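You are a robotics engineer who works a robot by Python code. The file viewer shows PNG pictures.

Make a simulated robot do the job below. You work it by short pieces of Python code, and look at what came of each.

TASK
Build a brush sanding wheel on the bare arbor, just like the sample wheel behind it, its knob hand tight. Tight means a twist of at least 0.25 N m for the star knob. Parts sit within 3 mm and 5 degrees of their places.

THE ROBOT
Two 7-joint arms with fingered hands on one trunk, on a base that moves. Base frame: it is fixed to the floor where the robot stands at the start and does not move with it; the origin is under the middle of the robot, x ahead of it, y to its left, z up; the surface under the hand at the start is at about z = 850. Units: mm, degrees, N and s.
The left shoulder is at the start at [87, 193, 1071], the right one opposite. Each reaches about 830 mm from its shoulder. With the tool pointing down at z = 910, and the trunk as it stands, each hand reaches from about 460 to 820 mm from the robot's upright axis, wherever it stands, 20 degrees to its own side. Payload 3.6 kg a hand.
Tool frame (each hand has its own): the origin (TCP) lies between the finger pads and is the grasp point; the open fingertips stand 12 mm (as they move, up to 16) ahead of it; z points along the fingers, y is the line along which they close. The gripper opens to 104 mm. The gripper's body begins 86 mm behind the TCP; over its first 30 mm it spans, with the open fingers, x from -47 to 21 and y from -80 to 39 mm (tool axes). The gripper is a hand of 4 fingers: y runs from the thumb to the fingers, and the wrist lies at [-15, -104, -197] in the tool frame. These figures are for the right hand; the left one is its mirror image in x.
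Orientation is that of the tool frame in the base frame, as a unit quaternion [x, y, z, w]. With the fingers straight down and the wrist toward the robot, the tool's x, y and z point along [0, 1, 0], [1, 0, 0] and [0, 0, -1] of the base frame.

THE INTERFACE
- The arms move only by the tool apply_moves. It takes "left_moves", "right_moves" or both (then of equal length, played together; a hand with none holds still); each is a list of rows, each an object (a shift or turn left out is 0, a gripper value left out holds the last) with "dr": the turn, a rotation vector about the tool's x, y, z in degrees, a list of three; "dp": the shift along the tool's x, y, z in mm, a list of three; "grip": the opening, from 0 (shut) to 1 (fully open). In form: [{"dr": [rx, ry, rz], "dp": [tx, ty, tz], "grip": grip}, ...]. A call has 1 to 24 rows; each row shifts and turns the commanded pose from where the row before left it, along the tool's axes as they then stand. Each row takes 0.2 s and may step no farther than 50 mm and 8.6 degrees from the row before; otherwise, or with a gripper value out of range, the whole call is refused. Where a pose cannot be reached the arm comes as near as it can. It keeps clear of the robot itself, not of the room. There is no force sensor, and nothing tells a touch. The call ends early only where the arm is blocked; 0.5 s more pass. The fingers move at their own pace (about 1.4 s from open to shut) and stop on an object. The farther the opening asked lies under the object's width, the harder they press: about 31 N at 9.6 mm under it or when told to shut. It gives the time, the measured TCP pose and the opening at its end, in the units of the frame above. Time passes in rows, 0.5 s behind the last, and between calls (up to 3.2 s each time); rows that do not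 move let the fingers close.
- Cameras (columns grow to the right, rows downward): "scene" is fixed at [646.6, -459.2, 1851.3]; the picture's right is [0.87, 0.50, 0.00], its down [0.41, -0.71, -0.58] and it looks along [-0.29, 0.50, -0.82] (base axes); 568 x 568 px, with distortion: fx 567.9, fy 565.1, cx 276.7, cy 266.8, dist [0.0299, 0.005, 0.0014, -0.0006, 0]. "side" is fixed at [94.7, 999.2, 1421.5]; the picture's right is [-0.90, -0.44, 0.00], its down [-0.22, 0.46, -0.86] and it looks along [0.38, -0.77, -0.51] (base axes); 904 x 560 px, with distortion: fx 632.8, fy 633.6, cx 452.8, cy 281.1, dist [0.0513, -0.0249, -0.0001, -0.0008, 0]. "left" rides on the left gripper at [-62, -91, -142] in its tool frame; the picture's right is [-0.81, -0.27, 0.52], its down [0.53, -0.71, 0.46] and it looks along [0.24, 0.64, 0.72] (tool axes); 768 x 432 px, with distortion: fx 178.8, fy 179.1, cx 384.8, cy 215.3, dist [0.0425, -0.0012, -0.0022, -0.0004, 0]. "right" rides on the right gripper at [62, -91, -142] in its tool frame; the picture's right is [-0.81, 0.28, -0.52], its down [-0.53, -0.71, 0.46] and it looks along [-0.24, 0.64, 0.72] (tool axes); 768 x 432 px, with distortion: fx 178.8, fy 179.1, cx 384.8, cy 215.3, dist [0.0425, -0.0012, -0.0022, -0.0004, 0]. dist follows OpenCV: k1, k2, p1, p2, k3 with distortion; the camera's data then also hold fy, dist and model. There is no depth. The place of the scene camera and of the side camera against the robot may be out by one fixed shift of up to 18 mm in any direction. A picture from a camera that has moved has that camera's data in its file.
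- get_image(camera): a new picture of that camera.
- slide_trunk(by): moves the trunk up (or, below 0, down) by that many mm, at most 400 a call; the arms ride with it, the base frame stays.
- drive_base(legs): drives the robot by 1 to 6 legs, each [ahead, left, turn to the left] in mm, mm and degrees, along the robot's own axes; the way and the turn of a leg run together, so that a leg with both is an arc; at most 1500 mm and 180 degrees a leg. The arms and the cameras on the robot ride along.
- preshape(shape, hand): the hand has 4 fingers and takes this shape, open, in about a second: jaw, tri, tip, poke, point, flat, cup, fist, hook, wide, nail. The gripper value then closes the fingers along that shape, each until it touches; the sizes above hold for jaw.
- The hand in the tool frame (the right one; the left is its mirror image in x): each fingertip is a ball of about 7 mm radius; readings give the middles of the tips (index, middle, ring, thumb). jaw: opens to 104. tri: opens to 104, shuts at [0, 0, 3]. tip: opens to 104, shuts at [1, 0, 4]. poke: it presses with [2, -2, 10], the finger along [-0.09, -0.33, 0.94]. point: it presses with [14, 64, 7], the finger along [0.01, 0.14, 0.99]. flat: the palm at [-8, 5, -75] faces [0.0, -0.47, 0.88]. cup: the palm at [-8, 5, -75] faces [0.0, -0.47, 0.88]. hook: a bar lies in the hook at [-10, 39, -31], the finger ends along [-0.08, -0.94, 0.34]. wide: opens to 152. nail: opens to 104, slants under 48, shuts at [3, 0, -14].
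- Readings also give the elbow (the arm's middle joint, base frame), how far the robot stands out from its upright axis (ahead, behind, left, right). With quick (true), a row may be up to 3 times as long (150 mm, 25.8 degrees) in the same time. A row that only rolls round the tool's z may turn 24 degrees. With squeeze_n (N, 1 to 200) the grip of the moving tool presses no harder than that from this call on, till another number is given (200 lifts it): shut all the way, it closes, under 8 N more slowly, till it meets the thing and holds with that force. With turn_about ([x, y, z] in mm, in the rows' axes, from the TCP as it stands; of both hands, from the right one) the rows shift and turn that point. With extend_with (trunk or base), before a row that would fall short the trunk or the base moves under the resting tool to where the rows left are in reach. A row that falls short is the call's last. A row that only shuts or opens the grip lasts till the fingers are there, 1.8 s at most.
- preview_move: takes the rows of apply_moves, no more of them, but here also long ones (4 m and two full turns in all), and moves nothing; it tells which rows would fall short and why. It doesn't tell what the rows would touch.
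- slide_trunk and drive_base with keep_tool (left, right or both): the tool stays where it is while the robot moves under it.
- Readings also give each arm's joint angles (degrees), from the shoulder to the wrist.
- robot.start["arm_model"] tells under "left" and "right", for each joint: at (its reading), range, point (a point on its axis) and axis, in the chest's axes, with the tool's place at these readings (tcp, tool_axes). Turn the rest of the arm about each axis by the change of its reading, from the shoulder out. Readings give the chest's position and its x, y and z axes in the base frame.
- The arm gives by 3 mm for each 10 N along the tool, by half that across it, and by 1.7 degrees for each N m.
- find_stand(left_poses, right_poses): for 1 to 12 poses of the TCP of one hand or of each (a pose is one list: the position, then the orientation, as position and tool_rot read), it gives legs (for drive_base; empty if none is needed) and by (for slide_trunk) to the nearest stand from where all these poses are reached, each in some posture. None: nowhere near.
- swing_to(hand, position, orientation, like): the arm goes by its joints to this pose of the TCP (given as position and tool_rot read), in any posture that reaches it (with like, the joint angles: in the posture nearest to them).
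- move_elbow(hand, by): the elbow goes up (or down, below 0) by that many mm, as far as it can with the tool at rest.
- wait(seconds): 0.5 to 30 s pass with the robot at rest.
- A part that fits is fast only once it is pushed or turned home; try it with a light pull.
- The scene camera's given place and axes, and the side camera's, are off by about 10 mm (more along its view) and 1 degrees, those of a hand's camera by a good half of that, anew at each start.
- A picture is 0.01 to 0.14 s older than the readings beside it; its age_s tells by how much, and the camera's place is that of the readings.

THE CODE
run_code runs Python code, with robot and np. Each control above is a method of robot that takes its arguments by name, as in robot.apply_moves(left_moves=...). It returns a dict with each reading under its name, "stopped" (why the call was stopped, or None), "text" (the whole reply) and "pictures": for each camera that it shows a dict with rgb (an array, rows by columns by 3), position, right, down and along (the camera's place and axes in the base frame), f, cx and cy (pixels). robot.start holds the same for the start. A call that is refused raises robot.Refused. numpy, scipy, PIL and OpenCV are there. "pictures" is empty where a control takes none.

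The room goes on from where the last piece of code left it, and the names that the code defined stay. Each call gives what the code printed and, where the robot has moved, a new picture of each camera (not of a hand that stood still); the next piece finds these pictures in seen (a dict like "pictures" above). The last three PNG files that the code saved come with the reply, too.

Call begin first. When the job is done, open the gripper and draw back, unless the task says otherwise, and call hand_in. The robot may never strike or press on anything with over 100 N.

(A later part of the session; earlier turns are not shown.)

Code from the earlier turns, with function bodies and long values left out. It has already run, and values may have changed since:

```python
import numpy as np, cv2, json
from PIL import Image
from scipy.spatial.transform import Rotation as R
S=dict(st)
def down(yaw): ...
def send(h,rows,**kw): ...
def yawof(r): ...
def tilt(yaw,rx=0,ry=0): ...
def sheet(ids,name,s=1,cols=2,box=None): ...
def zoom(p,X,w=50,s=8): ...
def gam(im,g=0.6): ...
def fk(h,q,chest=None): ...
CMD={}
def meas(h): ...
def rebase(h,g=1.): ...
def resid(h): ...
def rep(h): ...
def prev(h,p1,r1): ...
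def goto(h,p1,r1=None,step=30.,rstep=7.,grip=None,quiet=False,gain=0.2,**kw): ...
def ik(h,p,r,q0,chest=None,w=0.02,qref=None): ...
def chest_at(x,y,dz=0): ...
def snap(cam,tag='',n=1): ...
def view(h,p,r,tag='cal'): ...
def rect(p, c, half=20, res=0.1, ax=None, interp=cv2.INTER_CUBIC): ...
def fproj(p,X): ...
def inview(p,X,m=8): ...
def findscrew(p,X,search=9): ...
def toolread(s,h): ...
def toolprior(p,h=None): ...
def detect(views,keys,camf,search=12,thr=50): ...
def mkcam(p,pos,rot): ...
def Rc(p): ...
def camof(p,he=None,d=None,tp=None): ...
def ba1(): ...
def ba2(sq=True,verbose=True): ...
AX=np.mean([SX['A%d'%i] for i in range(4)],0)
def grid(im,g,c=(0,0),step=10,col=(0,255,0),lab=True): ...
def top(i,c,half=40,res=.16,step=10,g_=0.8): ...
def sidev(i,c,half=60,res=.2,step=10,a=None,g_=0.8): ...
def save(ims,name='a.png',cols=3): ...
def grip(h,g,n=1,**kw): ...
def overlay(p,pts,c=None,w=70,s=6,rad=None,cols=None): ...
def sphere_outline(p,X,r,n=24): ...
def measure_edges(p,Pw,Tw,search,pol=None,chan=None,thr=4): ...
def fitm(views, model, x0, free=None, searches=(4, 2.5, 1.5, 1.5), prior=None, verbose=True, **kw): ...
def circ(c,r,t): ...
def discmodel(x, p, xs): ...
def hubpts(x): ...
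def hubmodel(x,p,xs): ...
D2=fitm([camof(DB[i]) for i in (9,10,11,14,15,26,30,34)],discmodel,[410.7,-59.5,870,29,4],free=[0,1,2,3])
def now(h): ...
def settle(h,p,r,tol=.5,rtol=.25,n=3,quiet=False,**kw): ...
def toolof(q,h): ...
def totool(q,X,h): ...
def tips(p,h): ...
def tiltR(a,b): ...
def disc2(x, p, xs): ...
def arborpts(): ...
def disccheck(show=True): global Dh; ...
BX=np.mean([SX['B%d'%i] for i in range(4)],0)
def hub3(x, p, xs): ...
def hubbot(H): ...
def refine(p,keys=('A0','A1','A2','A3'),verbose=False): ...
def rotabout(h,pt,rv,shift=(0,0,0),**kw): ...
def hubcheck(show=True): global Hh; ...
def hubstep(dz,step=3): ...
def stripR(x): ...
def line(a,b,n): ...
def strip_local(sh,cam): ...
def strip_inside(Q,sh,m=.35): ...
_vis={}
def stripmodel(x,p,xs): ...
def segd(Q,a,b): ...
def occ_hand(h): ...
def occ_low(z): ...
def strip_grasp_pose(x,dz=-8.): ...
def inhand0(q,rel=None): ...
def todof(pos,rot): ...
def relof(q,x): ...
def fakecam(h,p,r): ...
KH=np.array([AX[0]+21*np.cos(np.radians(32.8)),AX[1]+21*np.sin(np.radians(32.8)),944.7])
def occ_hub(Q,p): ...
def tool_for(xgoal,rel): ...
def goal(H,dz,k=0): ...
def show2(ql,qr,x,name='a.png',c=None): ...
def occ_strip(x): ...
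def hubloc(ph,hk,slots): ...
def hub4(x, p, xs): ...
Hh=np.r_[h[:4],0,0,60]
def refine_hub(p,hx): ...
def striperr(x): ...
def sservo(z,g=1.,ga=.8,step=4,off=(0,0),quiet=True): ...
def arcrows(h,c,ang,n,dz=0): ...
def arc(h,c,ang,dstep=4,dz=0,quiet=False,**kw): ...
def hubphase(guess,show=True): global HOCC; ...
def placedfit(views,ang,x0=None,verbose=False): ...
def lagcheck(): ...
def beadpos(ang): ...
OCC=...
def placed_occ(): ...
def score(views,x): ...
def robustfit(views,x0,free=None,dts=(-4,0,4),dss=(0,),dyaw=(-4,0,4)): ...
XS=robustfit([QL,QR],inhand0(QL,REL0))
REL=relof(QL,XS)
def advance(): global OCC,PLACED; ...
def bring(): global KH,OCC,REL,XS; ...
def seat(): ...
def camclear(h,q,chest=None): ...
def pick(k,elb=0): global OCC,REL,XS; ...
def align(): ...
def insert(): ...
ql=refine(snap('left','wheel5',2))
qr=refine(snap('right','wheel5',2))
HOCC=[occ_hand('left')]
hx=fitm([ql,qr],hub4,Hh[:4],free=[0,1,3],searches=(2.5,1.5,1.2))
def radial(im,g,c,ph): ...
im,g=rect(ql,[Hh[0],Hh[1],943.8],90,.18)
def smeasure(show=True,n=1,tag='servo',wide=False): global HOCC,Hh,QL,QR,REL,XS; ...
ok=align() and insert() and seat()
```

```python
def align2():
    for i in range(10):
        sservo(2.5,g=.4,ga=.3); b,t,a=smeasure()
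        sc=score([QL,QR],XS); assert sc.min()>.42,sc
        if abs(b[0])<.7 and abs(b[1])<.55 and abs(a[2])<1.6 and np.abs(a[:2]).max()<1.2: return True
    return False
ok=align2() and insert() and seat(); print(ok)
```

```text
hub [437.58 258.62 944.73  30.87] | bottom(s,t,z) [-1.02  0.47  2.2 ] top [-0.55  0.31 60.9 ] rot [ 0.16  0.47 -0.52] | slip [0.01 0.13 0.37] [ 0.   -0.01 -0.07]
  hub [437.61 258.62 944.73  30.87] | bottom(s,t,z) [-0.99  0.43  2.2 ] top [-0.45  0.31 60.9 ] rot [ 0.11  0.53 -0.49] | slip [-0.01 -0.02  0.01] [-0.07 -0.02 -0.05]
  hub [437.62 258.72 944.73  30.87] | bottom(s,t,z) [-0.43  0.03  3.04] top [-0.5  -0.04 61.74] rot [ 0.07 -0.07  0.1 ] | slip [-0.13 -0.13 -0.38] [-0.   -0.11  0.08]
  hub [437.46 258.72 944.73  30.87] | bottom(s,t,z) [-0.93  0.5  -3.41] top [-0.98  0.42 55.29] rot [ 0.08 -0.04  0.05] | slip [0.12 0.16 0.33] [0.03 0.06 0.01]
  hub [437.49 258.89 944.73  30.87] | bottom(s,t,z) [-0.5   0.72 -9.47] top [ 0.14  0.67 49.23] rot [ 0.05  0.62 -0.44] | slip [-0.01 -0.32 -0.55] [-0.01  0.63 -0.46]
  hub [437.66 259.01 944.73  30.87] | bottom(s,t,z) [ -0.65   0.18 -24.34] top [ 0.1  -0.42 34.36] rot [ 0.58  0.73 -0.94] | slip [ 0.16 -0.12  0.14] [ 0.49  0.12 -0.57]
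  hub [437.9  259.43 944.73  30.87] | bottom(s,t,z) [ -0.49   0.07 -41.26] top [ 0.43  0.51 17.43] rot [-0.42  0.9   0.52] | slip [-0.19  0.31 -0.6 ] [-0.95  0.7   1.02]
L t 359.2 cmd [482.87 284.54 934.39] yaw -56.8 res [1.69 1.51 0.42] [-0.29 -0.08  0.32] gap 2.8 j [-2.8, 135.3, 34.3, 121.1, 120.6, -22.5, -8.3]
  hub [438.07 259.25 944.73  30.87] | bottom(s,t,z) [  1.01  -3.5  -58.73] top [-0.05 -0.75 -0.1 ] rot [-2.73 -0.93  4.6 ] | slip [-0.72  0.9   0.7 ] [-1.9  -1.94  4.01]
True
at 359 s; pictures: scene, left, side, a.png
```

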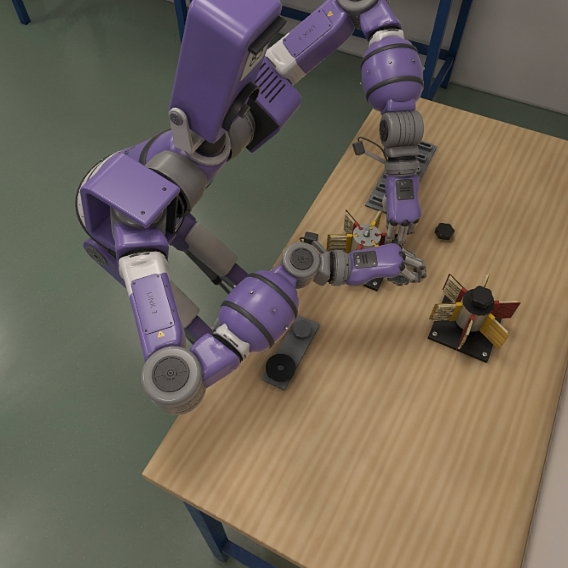

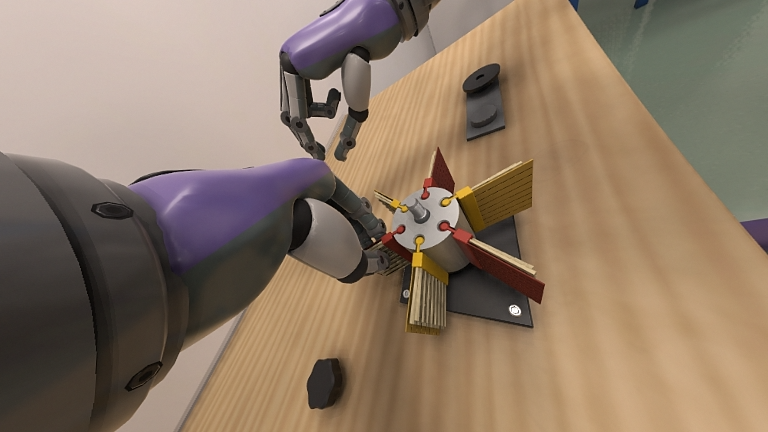

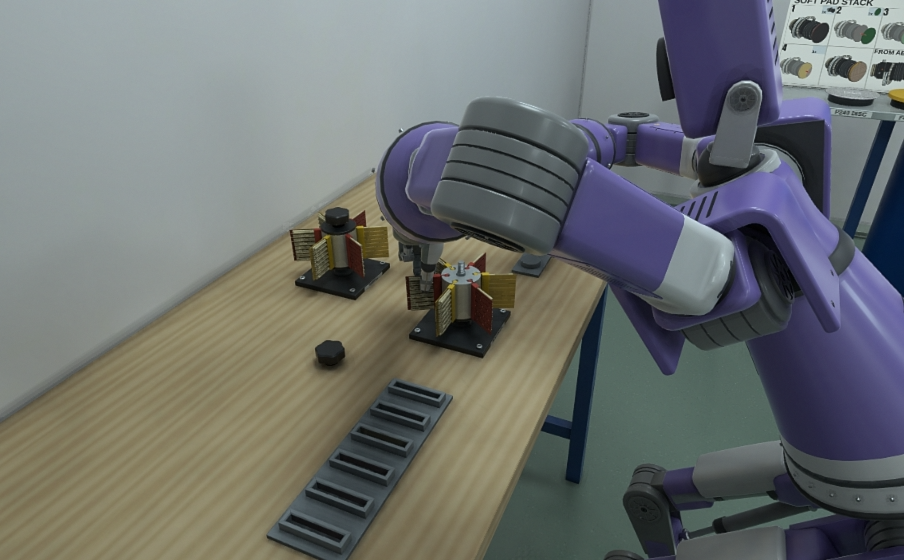

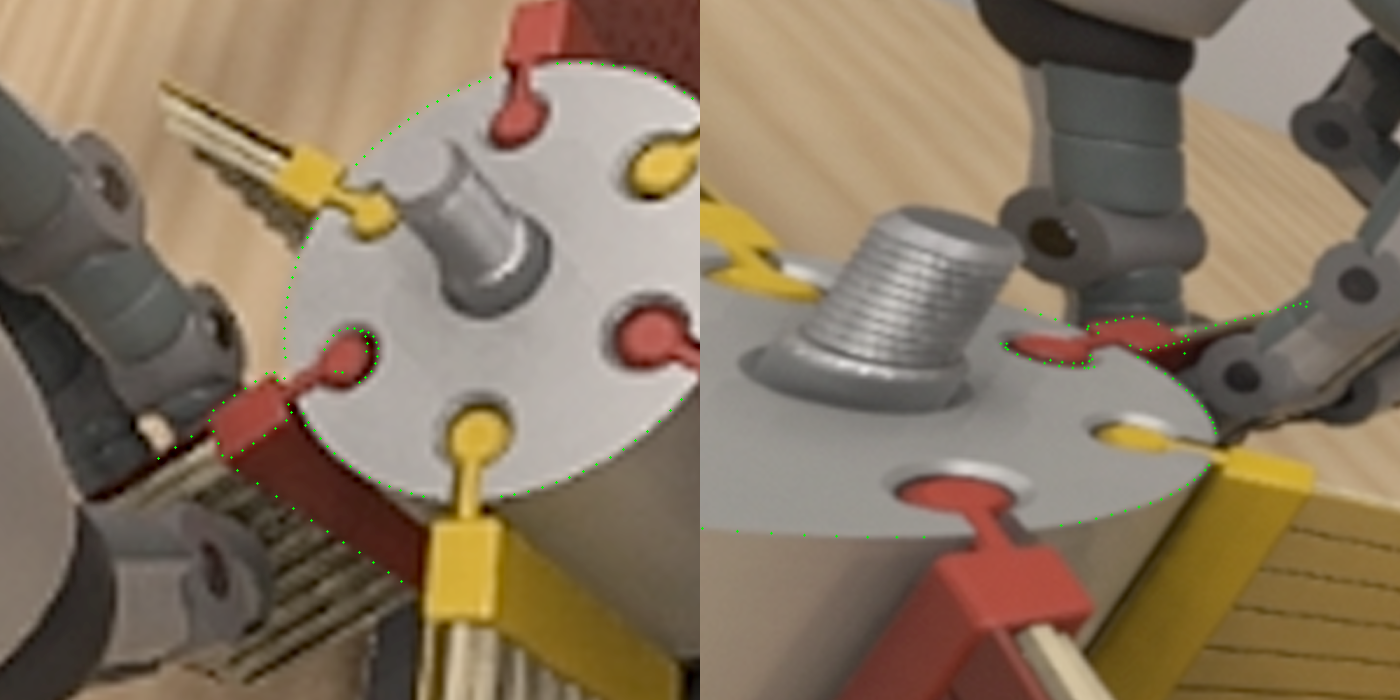

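```python
grip('left',.19)
goto('left',CMD['left'][0]+[0,0,45],step=8,gain=0)
goto('left',[520,250,1000],down(-60),gain=0) if False else None
goto('left',[505,285,1010],down(-62),gain=0)
qa=refine(snap('left','wheel6',3)); qr=refine(snap('right','wheel6',2))
goto('left',[500,300,1020],down(-25),gain=0)
qb=refine(snap('left','wheel6',3))
def beadmodel(x,p,xs):
    # chamfer rims of all keyholes, plus hub rim
    E=[circ(x[:3],29,np.radians(x[3]+np.array([a+b for a in range(0,360,60) for b in range(15,46,3)])))]
    for k in range(6):
        a=np.radians(x[3]+60*k); E.append(circ([x[0]+21*np.cos(a),x[1]+21*np.sin(a),x[2]],x[4],a+np.radians(np.arange(50,311,20))))
    return np.vstack([e[0] for e in E]),np.vstack([e[1] for e in E])
def wheelcheck(views,hx):
    global OCC
    out=[]
    for k in range(6):
        a=hx[3]+60*k
        OCC=[occ_hub]+[occ_strip(np.r_[beadpos(hx[3]+60*j)-[0,0,1],hx[3]+60*j,0,0]) for j in range(6) if j!=k]+[occ_hand('left')]
        best=None
        for dy in(-4,0,4):
            xr=np.r_[beadpos(a)-[0,0,1],a,0,0]; x0=xr.copy(); x0[3]+=dy
            y=fitm(views,stripmodel,x0,searches=(2.5,1.5,1.2),verbose=False,prior=lambda y:(y-xr)*np.array([.5,.5,.3,.01,.3,.3]))
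            s=score(views,y).mean()
            if best is None or s>best[0]: best=(s,y)
        y=best[1]; Rz=R.from_euler('z',a,degrees=True)
        print(k,'slot %.1f'%a,'bead off',Rz.inv().apply(y[:3]-beadpos(a)),'yaw %.1f roll %.1f pitch %.1f'%(y[3]-a,y[4],y[5]),'score %.2f'%best[0]); out.append(y); _vis.clear()
    return out
hx=fitm([qa,qb],beadmodel,list(Hh[:4])+[4.8],free=[0,1,3,4],searches=(1.5,1.2,1)); Hh[:4]=hx[:4]
W=wheelcheck([qa,qb],hx)
ims=[]
for q in(qa,qb):
    im,g=rect(q,[Hh[0],Hh[1],943.6],90,.22); ims.append(radial(gam(im,.8),g,Hh,Hh[3]))
save(ims)
```

```text
gap 19.2 tips [[-9.1, 16.6, 4.2], [9.1, 16.9, 4.1], [25.0, -7.0, -56.1], [0.5, -17.1, 3.2]]
L t 362.3 cmd [482.87 284.54 979.39] yaw -56.8 res [ 1.67  2.08 -1.49] [-0.2  -0.14  0.34] gap 19.3 j [0.3, 133.2, 39.2, 119.0, 125.3, -30.6, -10.0]
L t 363.1 cmd [ 505.  285. 1010.] yaw -62.0 res [ 1.49  2.17 -1.53] [-0.07 -0.03  0.1 ] gap 19.3 j [-6.0, 135.5, 49.0, 106.2, 135.0, -44.8, -22.1]
L t 364.8 cmd [ 500.  300. 1020.] yaw -25.0 res [1.73 0.79 0.14] [ 0.08 -0.31  0.4 ] gap 19.3 j [7.2, 139.2, 41.1, 118.5, 105.2, -41.9, 40.5]
fit [437.95 259.13 944.73  31.57   4.67] | px [(273, 150, 0.1), (275, 150, 0.08)]
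0 slot 31.6 bead off [ 0.37 -0.22 -0.97] yaw -1.0 roll -0.1 pitch 0.8 score 0.60
1 slot 91.6 bead off [ 0.03  0.   -0.78] yaw 0.7 roll -0.1 pitch 0.3 score 0.71
2 slot 151.6 bead off [ 0.56 -0.13 -0.13] yaw -1.1 roll -0.5 pitch 1.3 score 0.49
3 slot 211.6 bead off [ 0.42  0.31 -1.19] yaw -4.4 roll 0.1 pitch 0.4 score 0.70
4 slot 271.6 bead off [ 0.15  0.58 -1.22] yaw -4.4 roll -0.0 pitch -0.6 score 0.62
5 slot 331.6 bead off [ 0.02 -0.71 -0.37] yaw -0.7 roll -0.6 pitch 0.6 score 0.72
at 365 s; pictures: scene, left, side, a.png
```

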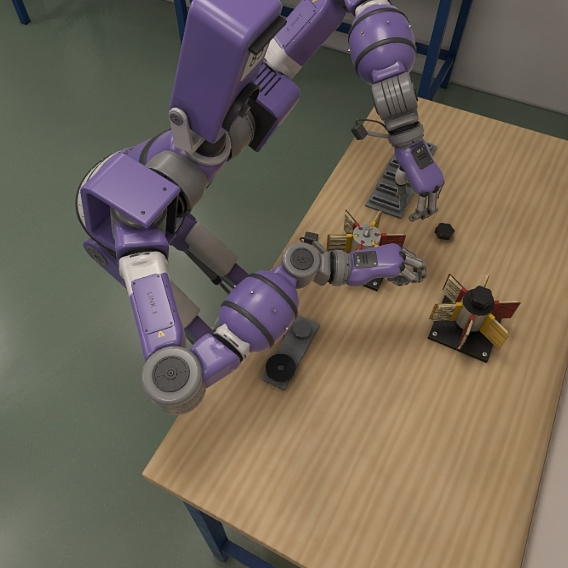

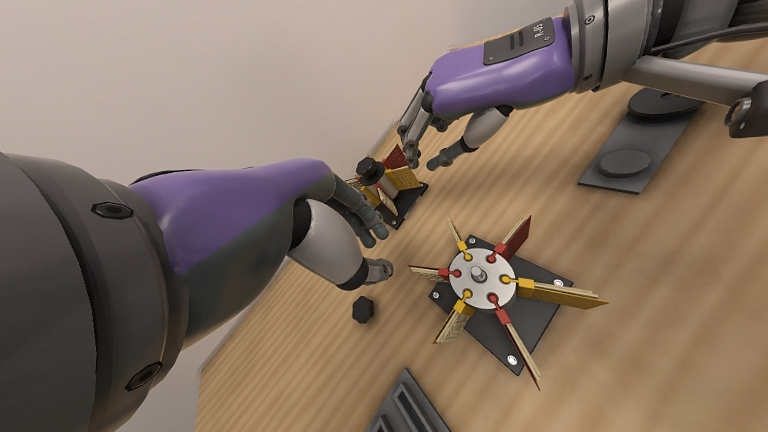

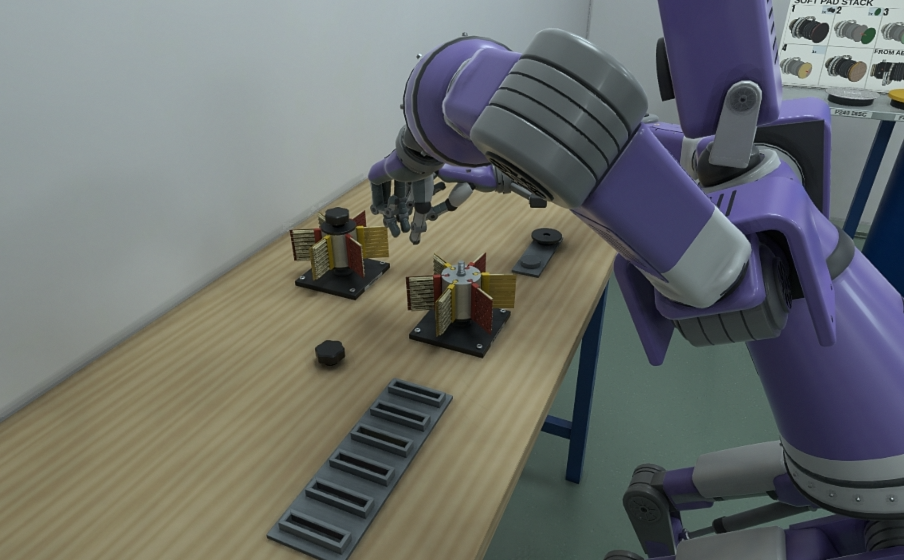

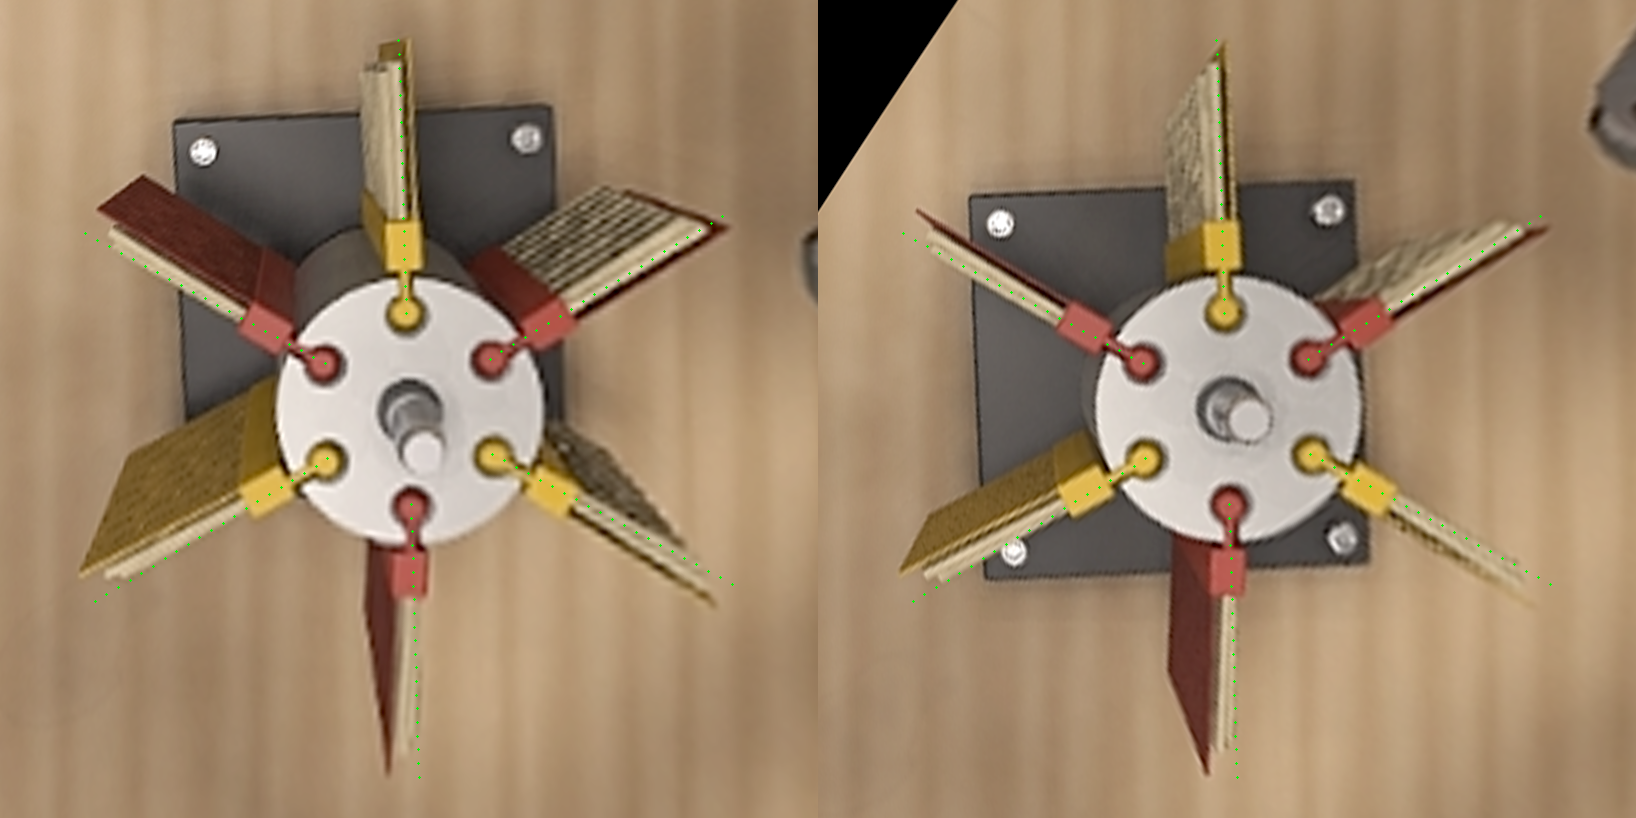

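```python
goto('left',[540,360,1040],down(-50),gain=0)
goto('right',[540,110,1040],tilt(35,-35,0),gain=0)
goto('right',[450,0,1010],down(60),gain=0,grip=.75)
OBSL=(np.array([565,365,1020.]),tilt(-55,-42,0))
view('left',*OBSL); print(S['left_elbow'])
YD=60
goto('right',[D2[0],D2[1],950],down(YD),gain=0)
goto('right',[D2[0],D2[1],895],down(YD),gain=0,step=15)
rebase('right',.6)
q=camof(snap('right','overdisc2',2)); y=fitm([q],discmodel,D2,free=[0,1]); print(S['right_fingertips'],S['right_finger_gap'],S['right_elbow'])
```

```text
L t 366.0 cmd [ 540.  360. 1040.] yaw -50.0 res [ 0.37  2.11 -1.97] [-0.19  0.13  0.  ] gap 19.3 j [-7.8, 128.1, 54.3, 97.7, 127.4, -55.4, -15.8]
R t 367.1 cmd [ 540.  110. 1040.] yaw 35.0 res [-0.43 -0.22 -0.77] [ 0.   -0.18 -0.25] gap 9.6 j [128.1, 61.5, -79.2, 130.3, 48.9, -44.2, 54.4]
R t 369.6 cmd [ 450.    0. 1010.] yaw 60.0 res [ 1.22 -0.81 -1.43] [ 0.1  -0.14 -0.11] gap 79.7 j [138.9, 69.4, -81.5, 117.6, 111.2, -70.4, -9.1]
L t 371.5 cmd [ 565.  365. 1020.] yaw -55.0 res [ 0.36  3.1  -0.19] [-0.07  0.03  0.06] gap 19.3 j [-40.8, 105.3, 76.3, 105.4, 159.3, -26.8, -67.7]
  id 276 cam in cmd tool [ -60.08  -91.55 -142.18] [ -33.5   -48.2  -142.48]
[193.7, 667.1, 1095.1]
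R t 372.8 cmd [410.95 -59.64 950.  ] yaw 60.0 res [ 0.5  -0.55 -1.72] [ 0.2  -0.22 -0.09] gap 79.7 j [131.3, 85.5, -82.8, 125.1, 111.5, -66.2, -20.9]
R t 374.2 cmd [410.95 -59.64 895.  ] yaw 60.0 res [ 1.33 -0.72  0.05] [ 0.09 -0.13 -0.06] gap 79.7 j [124.3, 86.7, -86.5, 126.7, 106.2, -58.3, -23.6]
fit [411.41 -60.5  869.9   28.97   4.  ] | px [(277, 61, 0.08)]
[[7.6, 46.3, 4.2], [-8.5, 46.5, 3.7], [-24.9, -7.2, -55.1], [0.0, -47.7, 2.9]] 79.7 [134.3, -321.2, 1076.7]
at 374 s; pictures: scene, right, left, side
```

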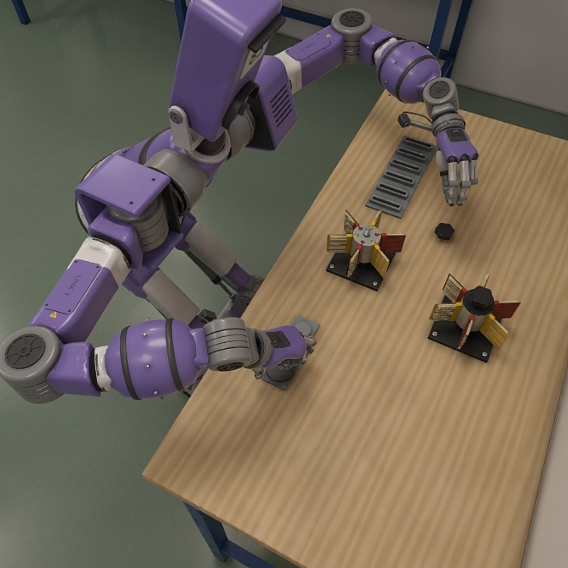

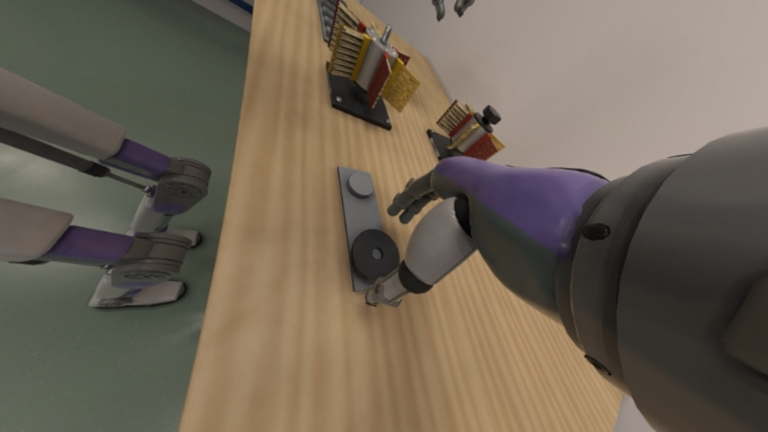

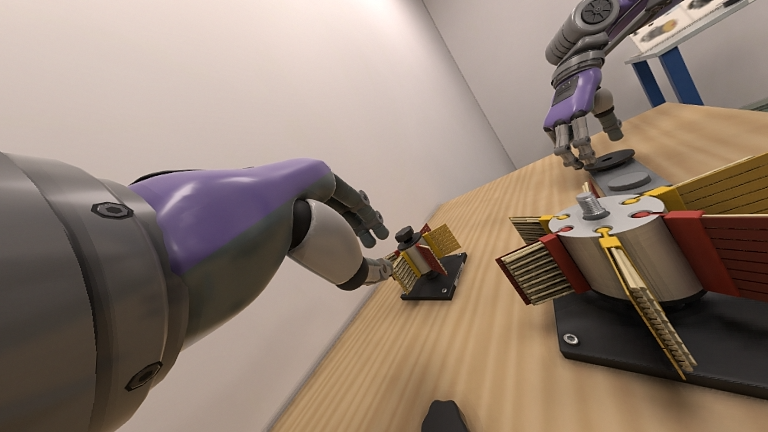

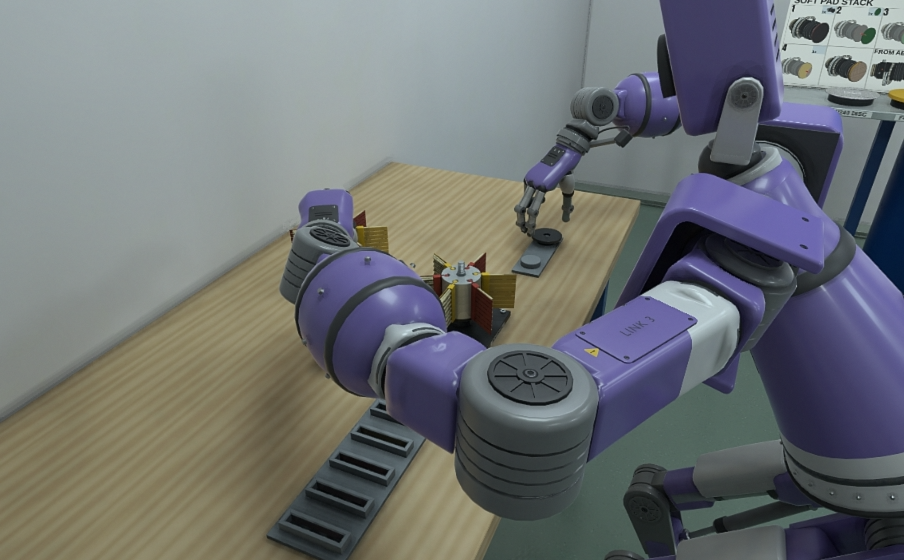

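```python
rebase('left',.5)
tgt=np.array([411.2,-60.0,871.6])
goto('right',tgt+[0,0,1],down(YD),step=6,gain=0)
for i in range(3):
    e=tgt-now('right')[0]; print(e)
    if abs(e[2])<.6 and np.linalg.norm(e)<1.5: break
    goto('right',CMD['right'][0]+.7*e,gain=0,quiet=True)
grip('right',0,squeeze_n=10)
goto('right',CMD['right'][0]+[0,0,24],step=6,gain=0)
goto('right',CMD['right'][0]+[0,0,105],step=20,gain=0)
q=camof(snap('right','disc2 lifted',2)); t,r=q['tp']
Dh=fitm([q],disc2,[t[0],t[1],t[2]-1.2,0,0],free=[0,1]); print(totool(q,Dh[:3],'right'),S['right_finger_gap'])
assert 45<S['right_finger_gap']<58
goto('right',[AX[0],AX[1]-40,1000],down(61.6),gain=0)
goto('right',[AX[0],AX[1],980],down(61.6),step=10,gain=0)
def disccheck(show=True):
    global Dh
    qr=refine(snap('right','disc',1));ql=refine(snap('left','disc',1)); t,r=qr['tp']
    Dh=fitm([qr,ql],disc2,[t[0],t[1],t[2]-1.2,Dh[3],Dh[4]],verbose=False); print('disc',Dh,'in tool',totool(qr,Dh[:3],'right'),'off',Dh[:2]-AX[:2])
    if show: save([overlay(q,np.vstack([disc2(Dh,q,Dh)[0],arborpts()]),c=Dh[:3]+[0,0,-5],w=70,s=5) for q in(qr,ql)])
disccheck()
```

```text
R t 375.3 cmd [411.2 -60.  872.6] yaw 60.0 res [ 0.94  0.94 -1.33] [ 0.1  -0.14 -0.13] gap 79.7 j [121.3, 86.8, -88.2, 126.8, 103.8, -54.7, -24.6]
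[-0.94 -0.94  0.33]
gap 49.5 tips [[8.6, 30.0, 3.8], [-8.1, 28.4, 4.3], [-25.9, -6.9, -61.4], [-0.2, -37.3, 3.6]]
R t 378.6 cmd [411.2 -60.  896.6] yaw 60.0 res [-0.55  0.5  -1.77] [ 0.07 -0.17 -0.09] gap 49.0 j [123.2, 86.9, -85.2, 127.0, 106.1, -58.4, -23.4]
R t 380.2 cmd [ 411.2  -60.  1001.6] yaw 60.0 res [-1.47 -0.75 -2.09] [ 0.12 -0.12 -0.09] gap 49.4 j [131.7, 82.8, -73.1, 122.0, 115.6, -74.5, -17.6]
fit [407.25 -63.27 998.21   0.     0.  ] | px [(278, 72, 0.17)]
[ 0.86 -3.25  1.19] 49.4
R t 382.7 cmd [ 437.74  219.25 1000.  ] yaw 61.6 res [-2.09  0.43 -1.4 ] [-0.16 -0.17 -0.17] gap 49.3 j [137.1, 33.5, -80.3, 117.8, 91.2, -66.3, 27.3]
R t 384.1 cmd [437.74 259.25 980.  ] yaw 61.6 res [-2.21  0.57 -0.75] [-0.16 -0.19 -0.18] gap 49.3 j [135.5, 26.4, -82.3, 115.4, 85.7, -65.0, 32.2]
disc [432.89 257.48 977.81  -0.09   1.17] in tool [ 0.9  -3.19  1.41] off [-4.86 -1.78]
at 384 s; pictures: scene, right, side, a.png
```

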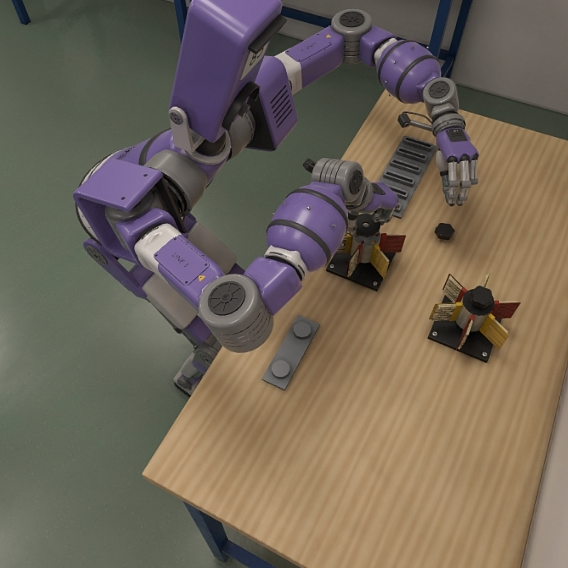

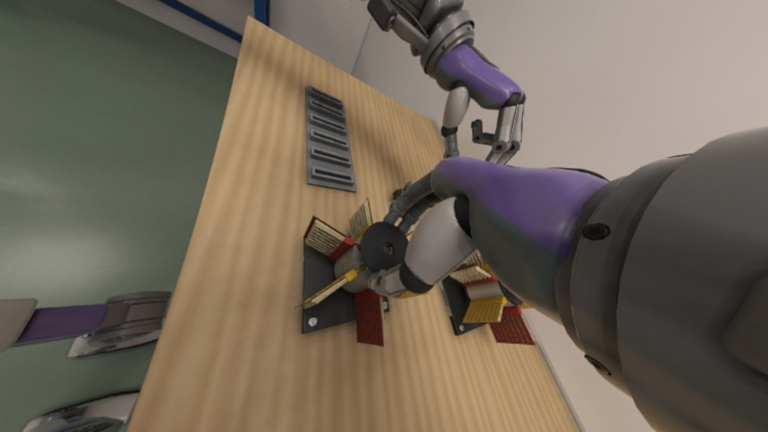

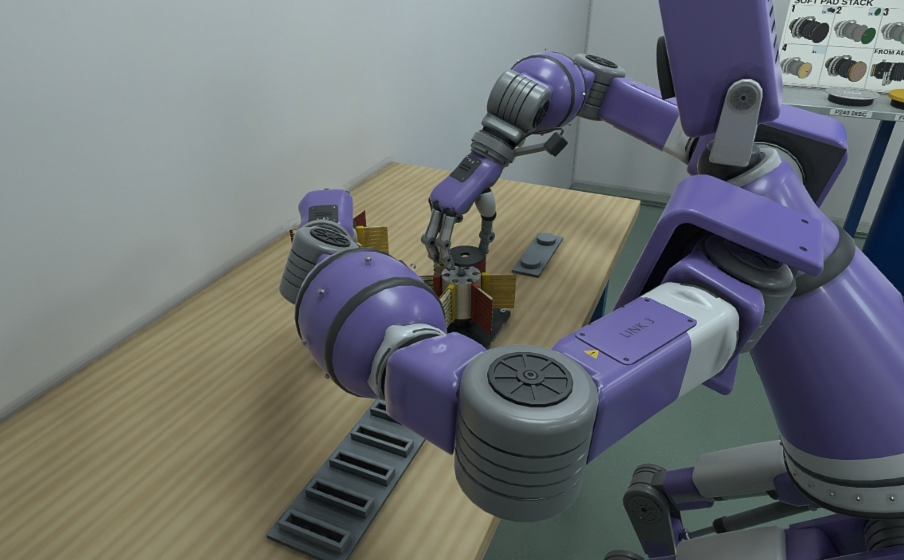

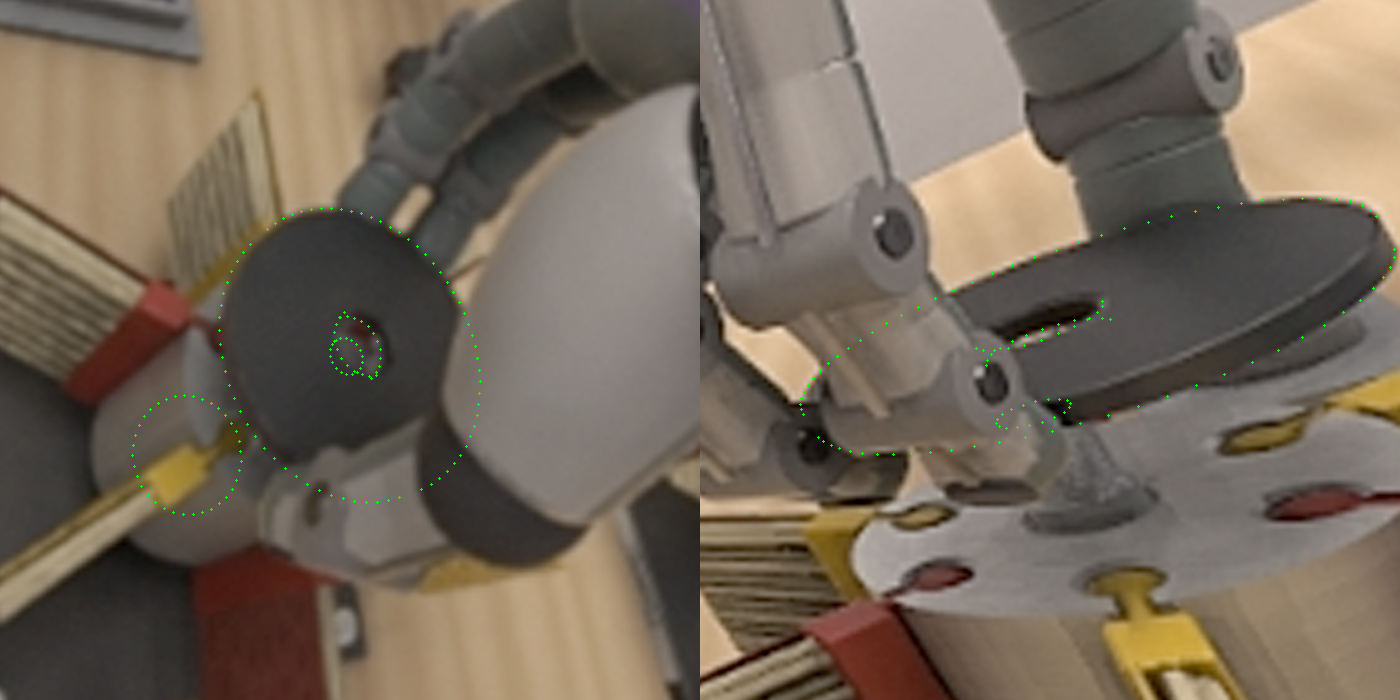

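```python
def discstep(ztop,g=.8,step=3):
    o=Dh[:2]-AX[:2]; goto('right',CMD['right'][0]+[-g*o[0],-g*o[1],ztop-Dh[2]],step=step,gain=0,quiet=True); disccheck(); return np.linalg.norm(Dh[:2]-AX[:2])
e=discstep(973,1)
for i in range(4):
    if e<.9: break
    e=discstep(972,.6)
if e<1.2:
    e=discstep(959,.4,2)
    if Dh[2]<961.5 and np.abs(Dh[3:5]).max()<3:
        for i in range(3):
            if e<.7: break
            e=discstep(957,.6)
        discstep(951.5,.4,1.5)
```

```text
disc [440.26 258.63 972.35   0.08   1.25] in tool [ 0.67 -3.25  1.69] off [ 2.52 -0.62]
disc [437.61 258.69 972.29   0.1    1.28] in tool [ 0.73 -3.52  1.25] off [-0.13 -0.56]
disc [438.53 259.75 957.27  -1.15   2.6 ] in tool [ 0.87 -3.37  0.59] off [0.79 0.5 ]
disc [437.29 258.99 957.89  -0.4    1.69] in tool [ 0.95 -3.05  1.45] off [-0.45 -0.26]
disc [437.85 259.75 953.77  -3.03  -0.18] in tool [ 0.57 -2.6   0.87] off [0.11 0.5 ]
at 389 s; pictures: scene, right, side, a.png
```

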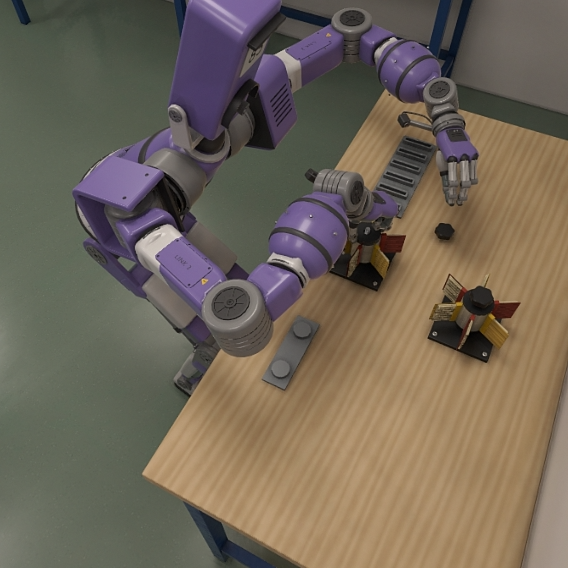

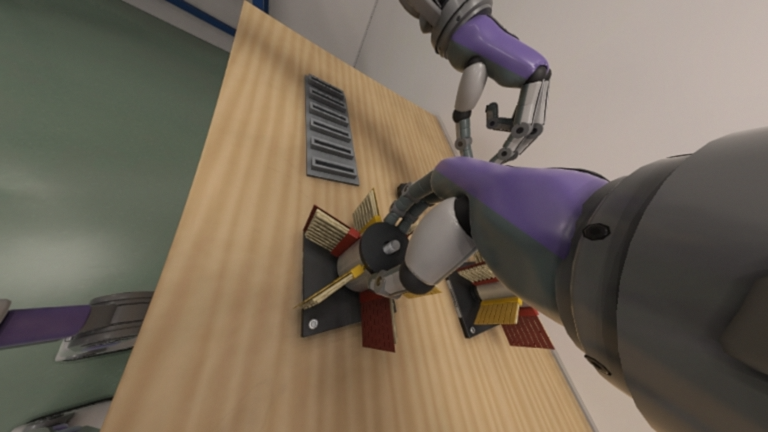

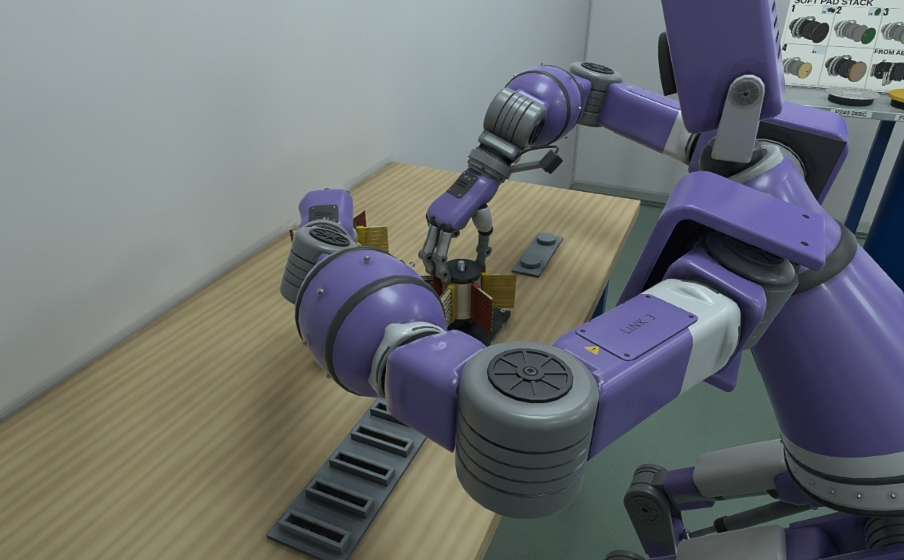

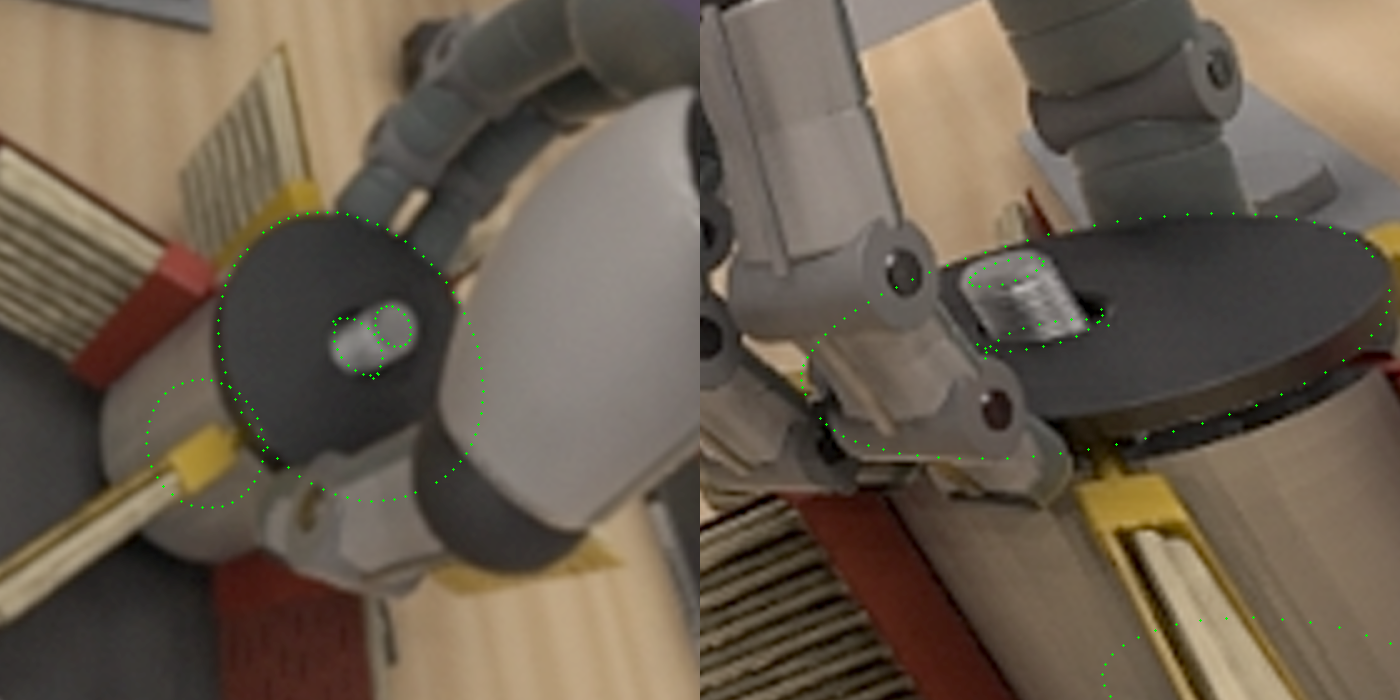

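```python
grip('right',.7)
goto('right',CMD['right'][0]+[0,0,50],step=10,gain=0)
goto('right',[470,170,1015],down(55),gain=0)
qr=refine(snap('right','disc2 placed',2));ql=refine(snap('left','disc2 placed',2))
Dh=fitm([qr,ql],disc2,[AX[0],AX[1],949,0,0])
save([overlay(qr,disc2(Dh,qr,Dh)[0],w=50,s=7),overlay(ql,disc2(Dh,ql,Dh)[0],c=Dh[:3],w=70,s=5)])
```

```text
gap 72.4 tips [[8.7, 43.3, 3.4], [-7.3, 43.3, 3.4], [-25.1, -7.0, -56.6], [-0.7, -44.7, 2.9]]
R t 392.0 cmd [ 440.85  261.43 1004.89] yaw 61.6 res [-2.52 -0.24 -0.61] [-0.01 -0.26 -0.1 ] gap 72.5 j [137.0, 25.4, -79.4, 112.5, 88.9, -67.5, 30.2]
R t 393.2 cmd [ 470.  170. 1015.] yaw 55.0 res [-1.83  0.97  0.75] [ 0.26 -0.01  0.02] gap 72.5 j [137.3, 39.9, -77.2, 114.7, 93.8, -70.2, 24.0]
fit [437.93 259.04 949.06  -0.71   0.1 ] | px [(291, 92, 0.11), (292, 82, 0.18)]
at 393 s; pictures: scene, right, side, a.png
```

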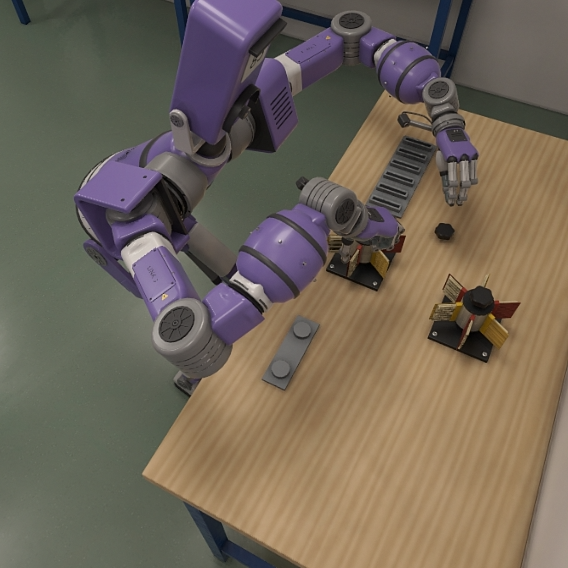

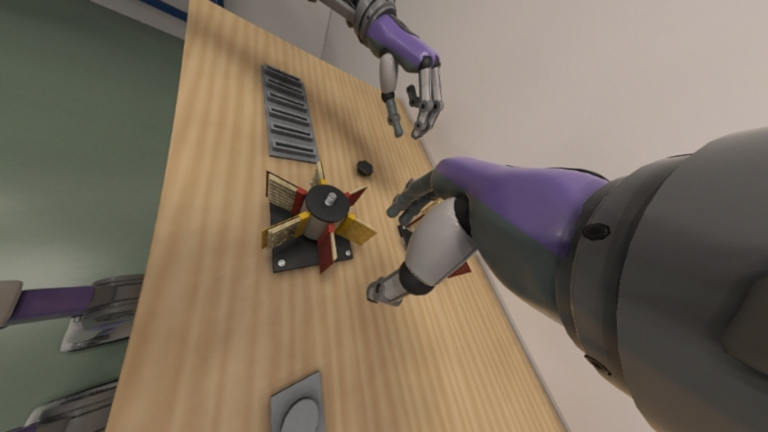

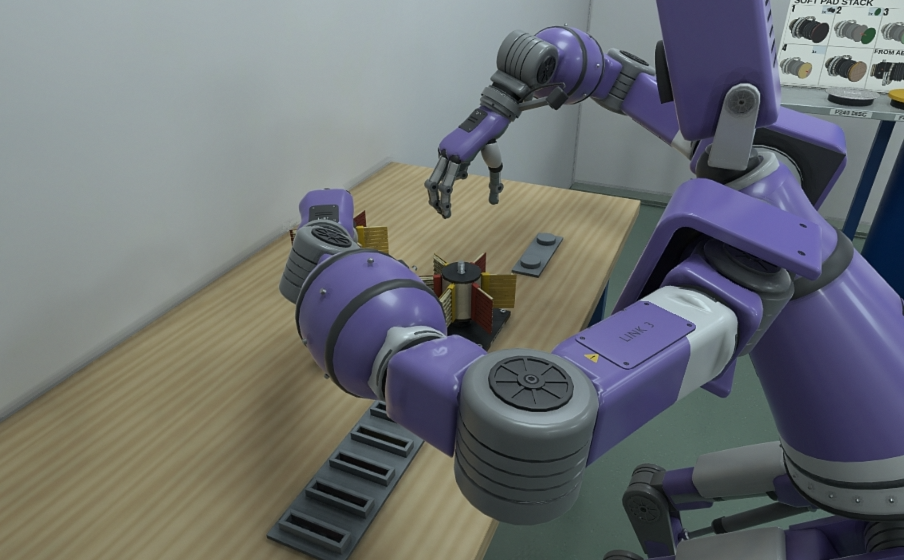

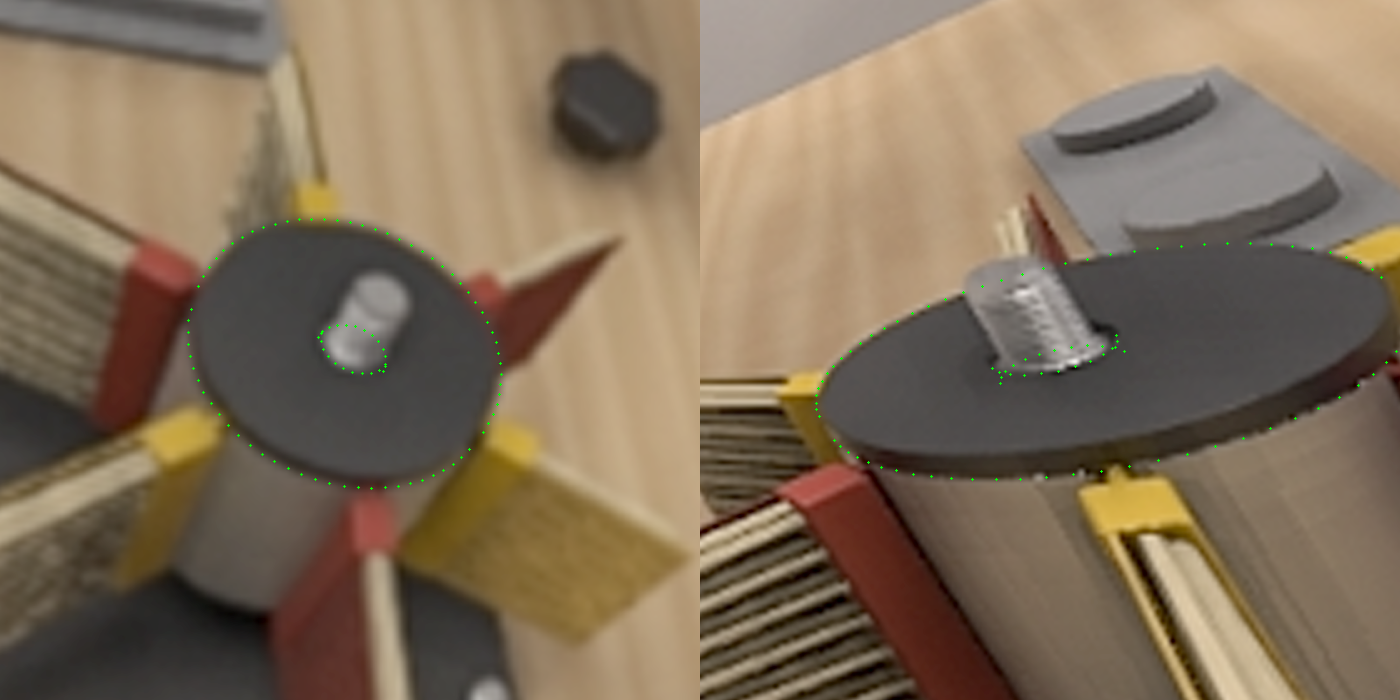

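```python
save([top(i,[570,420,874],35,.14,5) for i in (33,85,235,275,23,18)],'a.png')
save([sidev(i,[BX[0],BX[1],955],35,.14,5) for i in (22,21,101)]+[sidev(i,[570,422,865],35,.14,5) for i in (86,24,9)],'b.png')
for yaw in (0,30,60,90):
    q,e=ik('right',np.array([570,422,872.]),down(yaw),np.array([135,0,-85,70,80,-60,40.])); print('knob R',yaw,q.round(),round(e,1))
for h,ys,q0 in(('right',range(-30,181,30),S['right_joint angles']),('left',range(-180,31,30),[0,135,45,110,130,-40,-15])):
    for yaw in ys:
        q,e=ik(h,np.array([AX[0],AX[1],975.]),down(yaw),np.array(q0,float)); print(h,yaw,q.round(),round(e,1),np.round(camclear(h,q)),fk(h,q)[2][3].round())
```

```text
knob R 0 [ 131.  -23. -100.   53.   65.  -76.   81.] 0.0
knob R 30 [129. -13. -96.  63.  68. -61.  54.] 0.0
knob R 60 [124. -10. -88.  57.  83. -55.   8.] 0.0
knob R 90 [120. -20. -72.  29.  96. -68. -46.] 0.1
right -30 [ 154.    1.  -96.  105.   89. -102.  129.] 0.0 [ 75. 257.] [ 362.   14. 1218.]
right 0 [145.  11. -88. 116.  75. -96. 104.] 0.0 [ 61. 270.] [ 379.  -41. 1178.]
right 30 [139.  21. -83. 120.  73. -81.  72.] 0.0 [ 61. 270.] [ 379.  -93. 1147.]
right 60 [135.  26. -81. 115.  85. -66.  34.] 0.0 [ 86. 240.] [ 375. -123. 1125.]
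right 90 [128.  24. -75. 104. 103. -69.  -9.] 0.0 [ 95. 184.] [ 383. -114. 1092.]
right 120 [122.  16. -68.  90. 114. -85. -43.] 0.0 [ 72. 131.] [ 395.  -71. 1067.]
right 150 [ 122.    5.  -65.   74.  118. -105.  -71.] 0.0 [ 31. 105.] [ 401.  -13. 1065.]
right 180 [ 131.   -3.  -79.   61.  128. -115. -103.] 0.1 [ 43. 109.] [ 395.   33. 1110.]
left -180 [ -41.  147.   90.   93.  136. -105. -111.] 28.5 [ 60. 120.] [ 357.  520. 1135.]
left -150 [-36. 147.  80.  90. 144. -94. -93.] 0.1 [ 55. 116.] [ 350.  520. 1157.]
left -120 [-24. 139.  66. 100. 149. -71. -75.] 0.0 [ 76. 137.] [ 310.  557. 1191.]
left -90 [-14. 133.  58. 113. 141. -51. -45.] 0.0 [ 94. 174.] [ 271.  586. 1209.]
left -60 [  4. 137.  41. 125. 126. -32.  -5.] 0.0 [ 92. 226.] [ 229.  574. 1263.]
left -30 [  9. 142.  41. 133.  92. -36.  58.] 0.0 [ 61. 271.] [ 219.  551. 1290.]
left 0 [  2. 147.  53. 135.  85. -60.  97.] 0.0 [ 14. 291.] [ 249.  525. 1290.]
left 30 [ -33.  147.   90.  130.   82. -107.  122.] 6.4 [ 76. 255.] [ 343.  520. 1176.]
at 393 s; pictures: a.png, b.png
```

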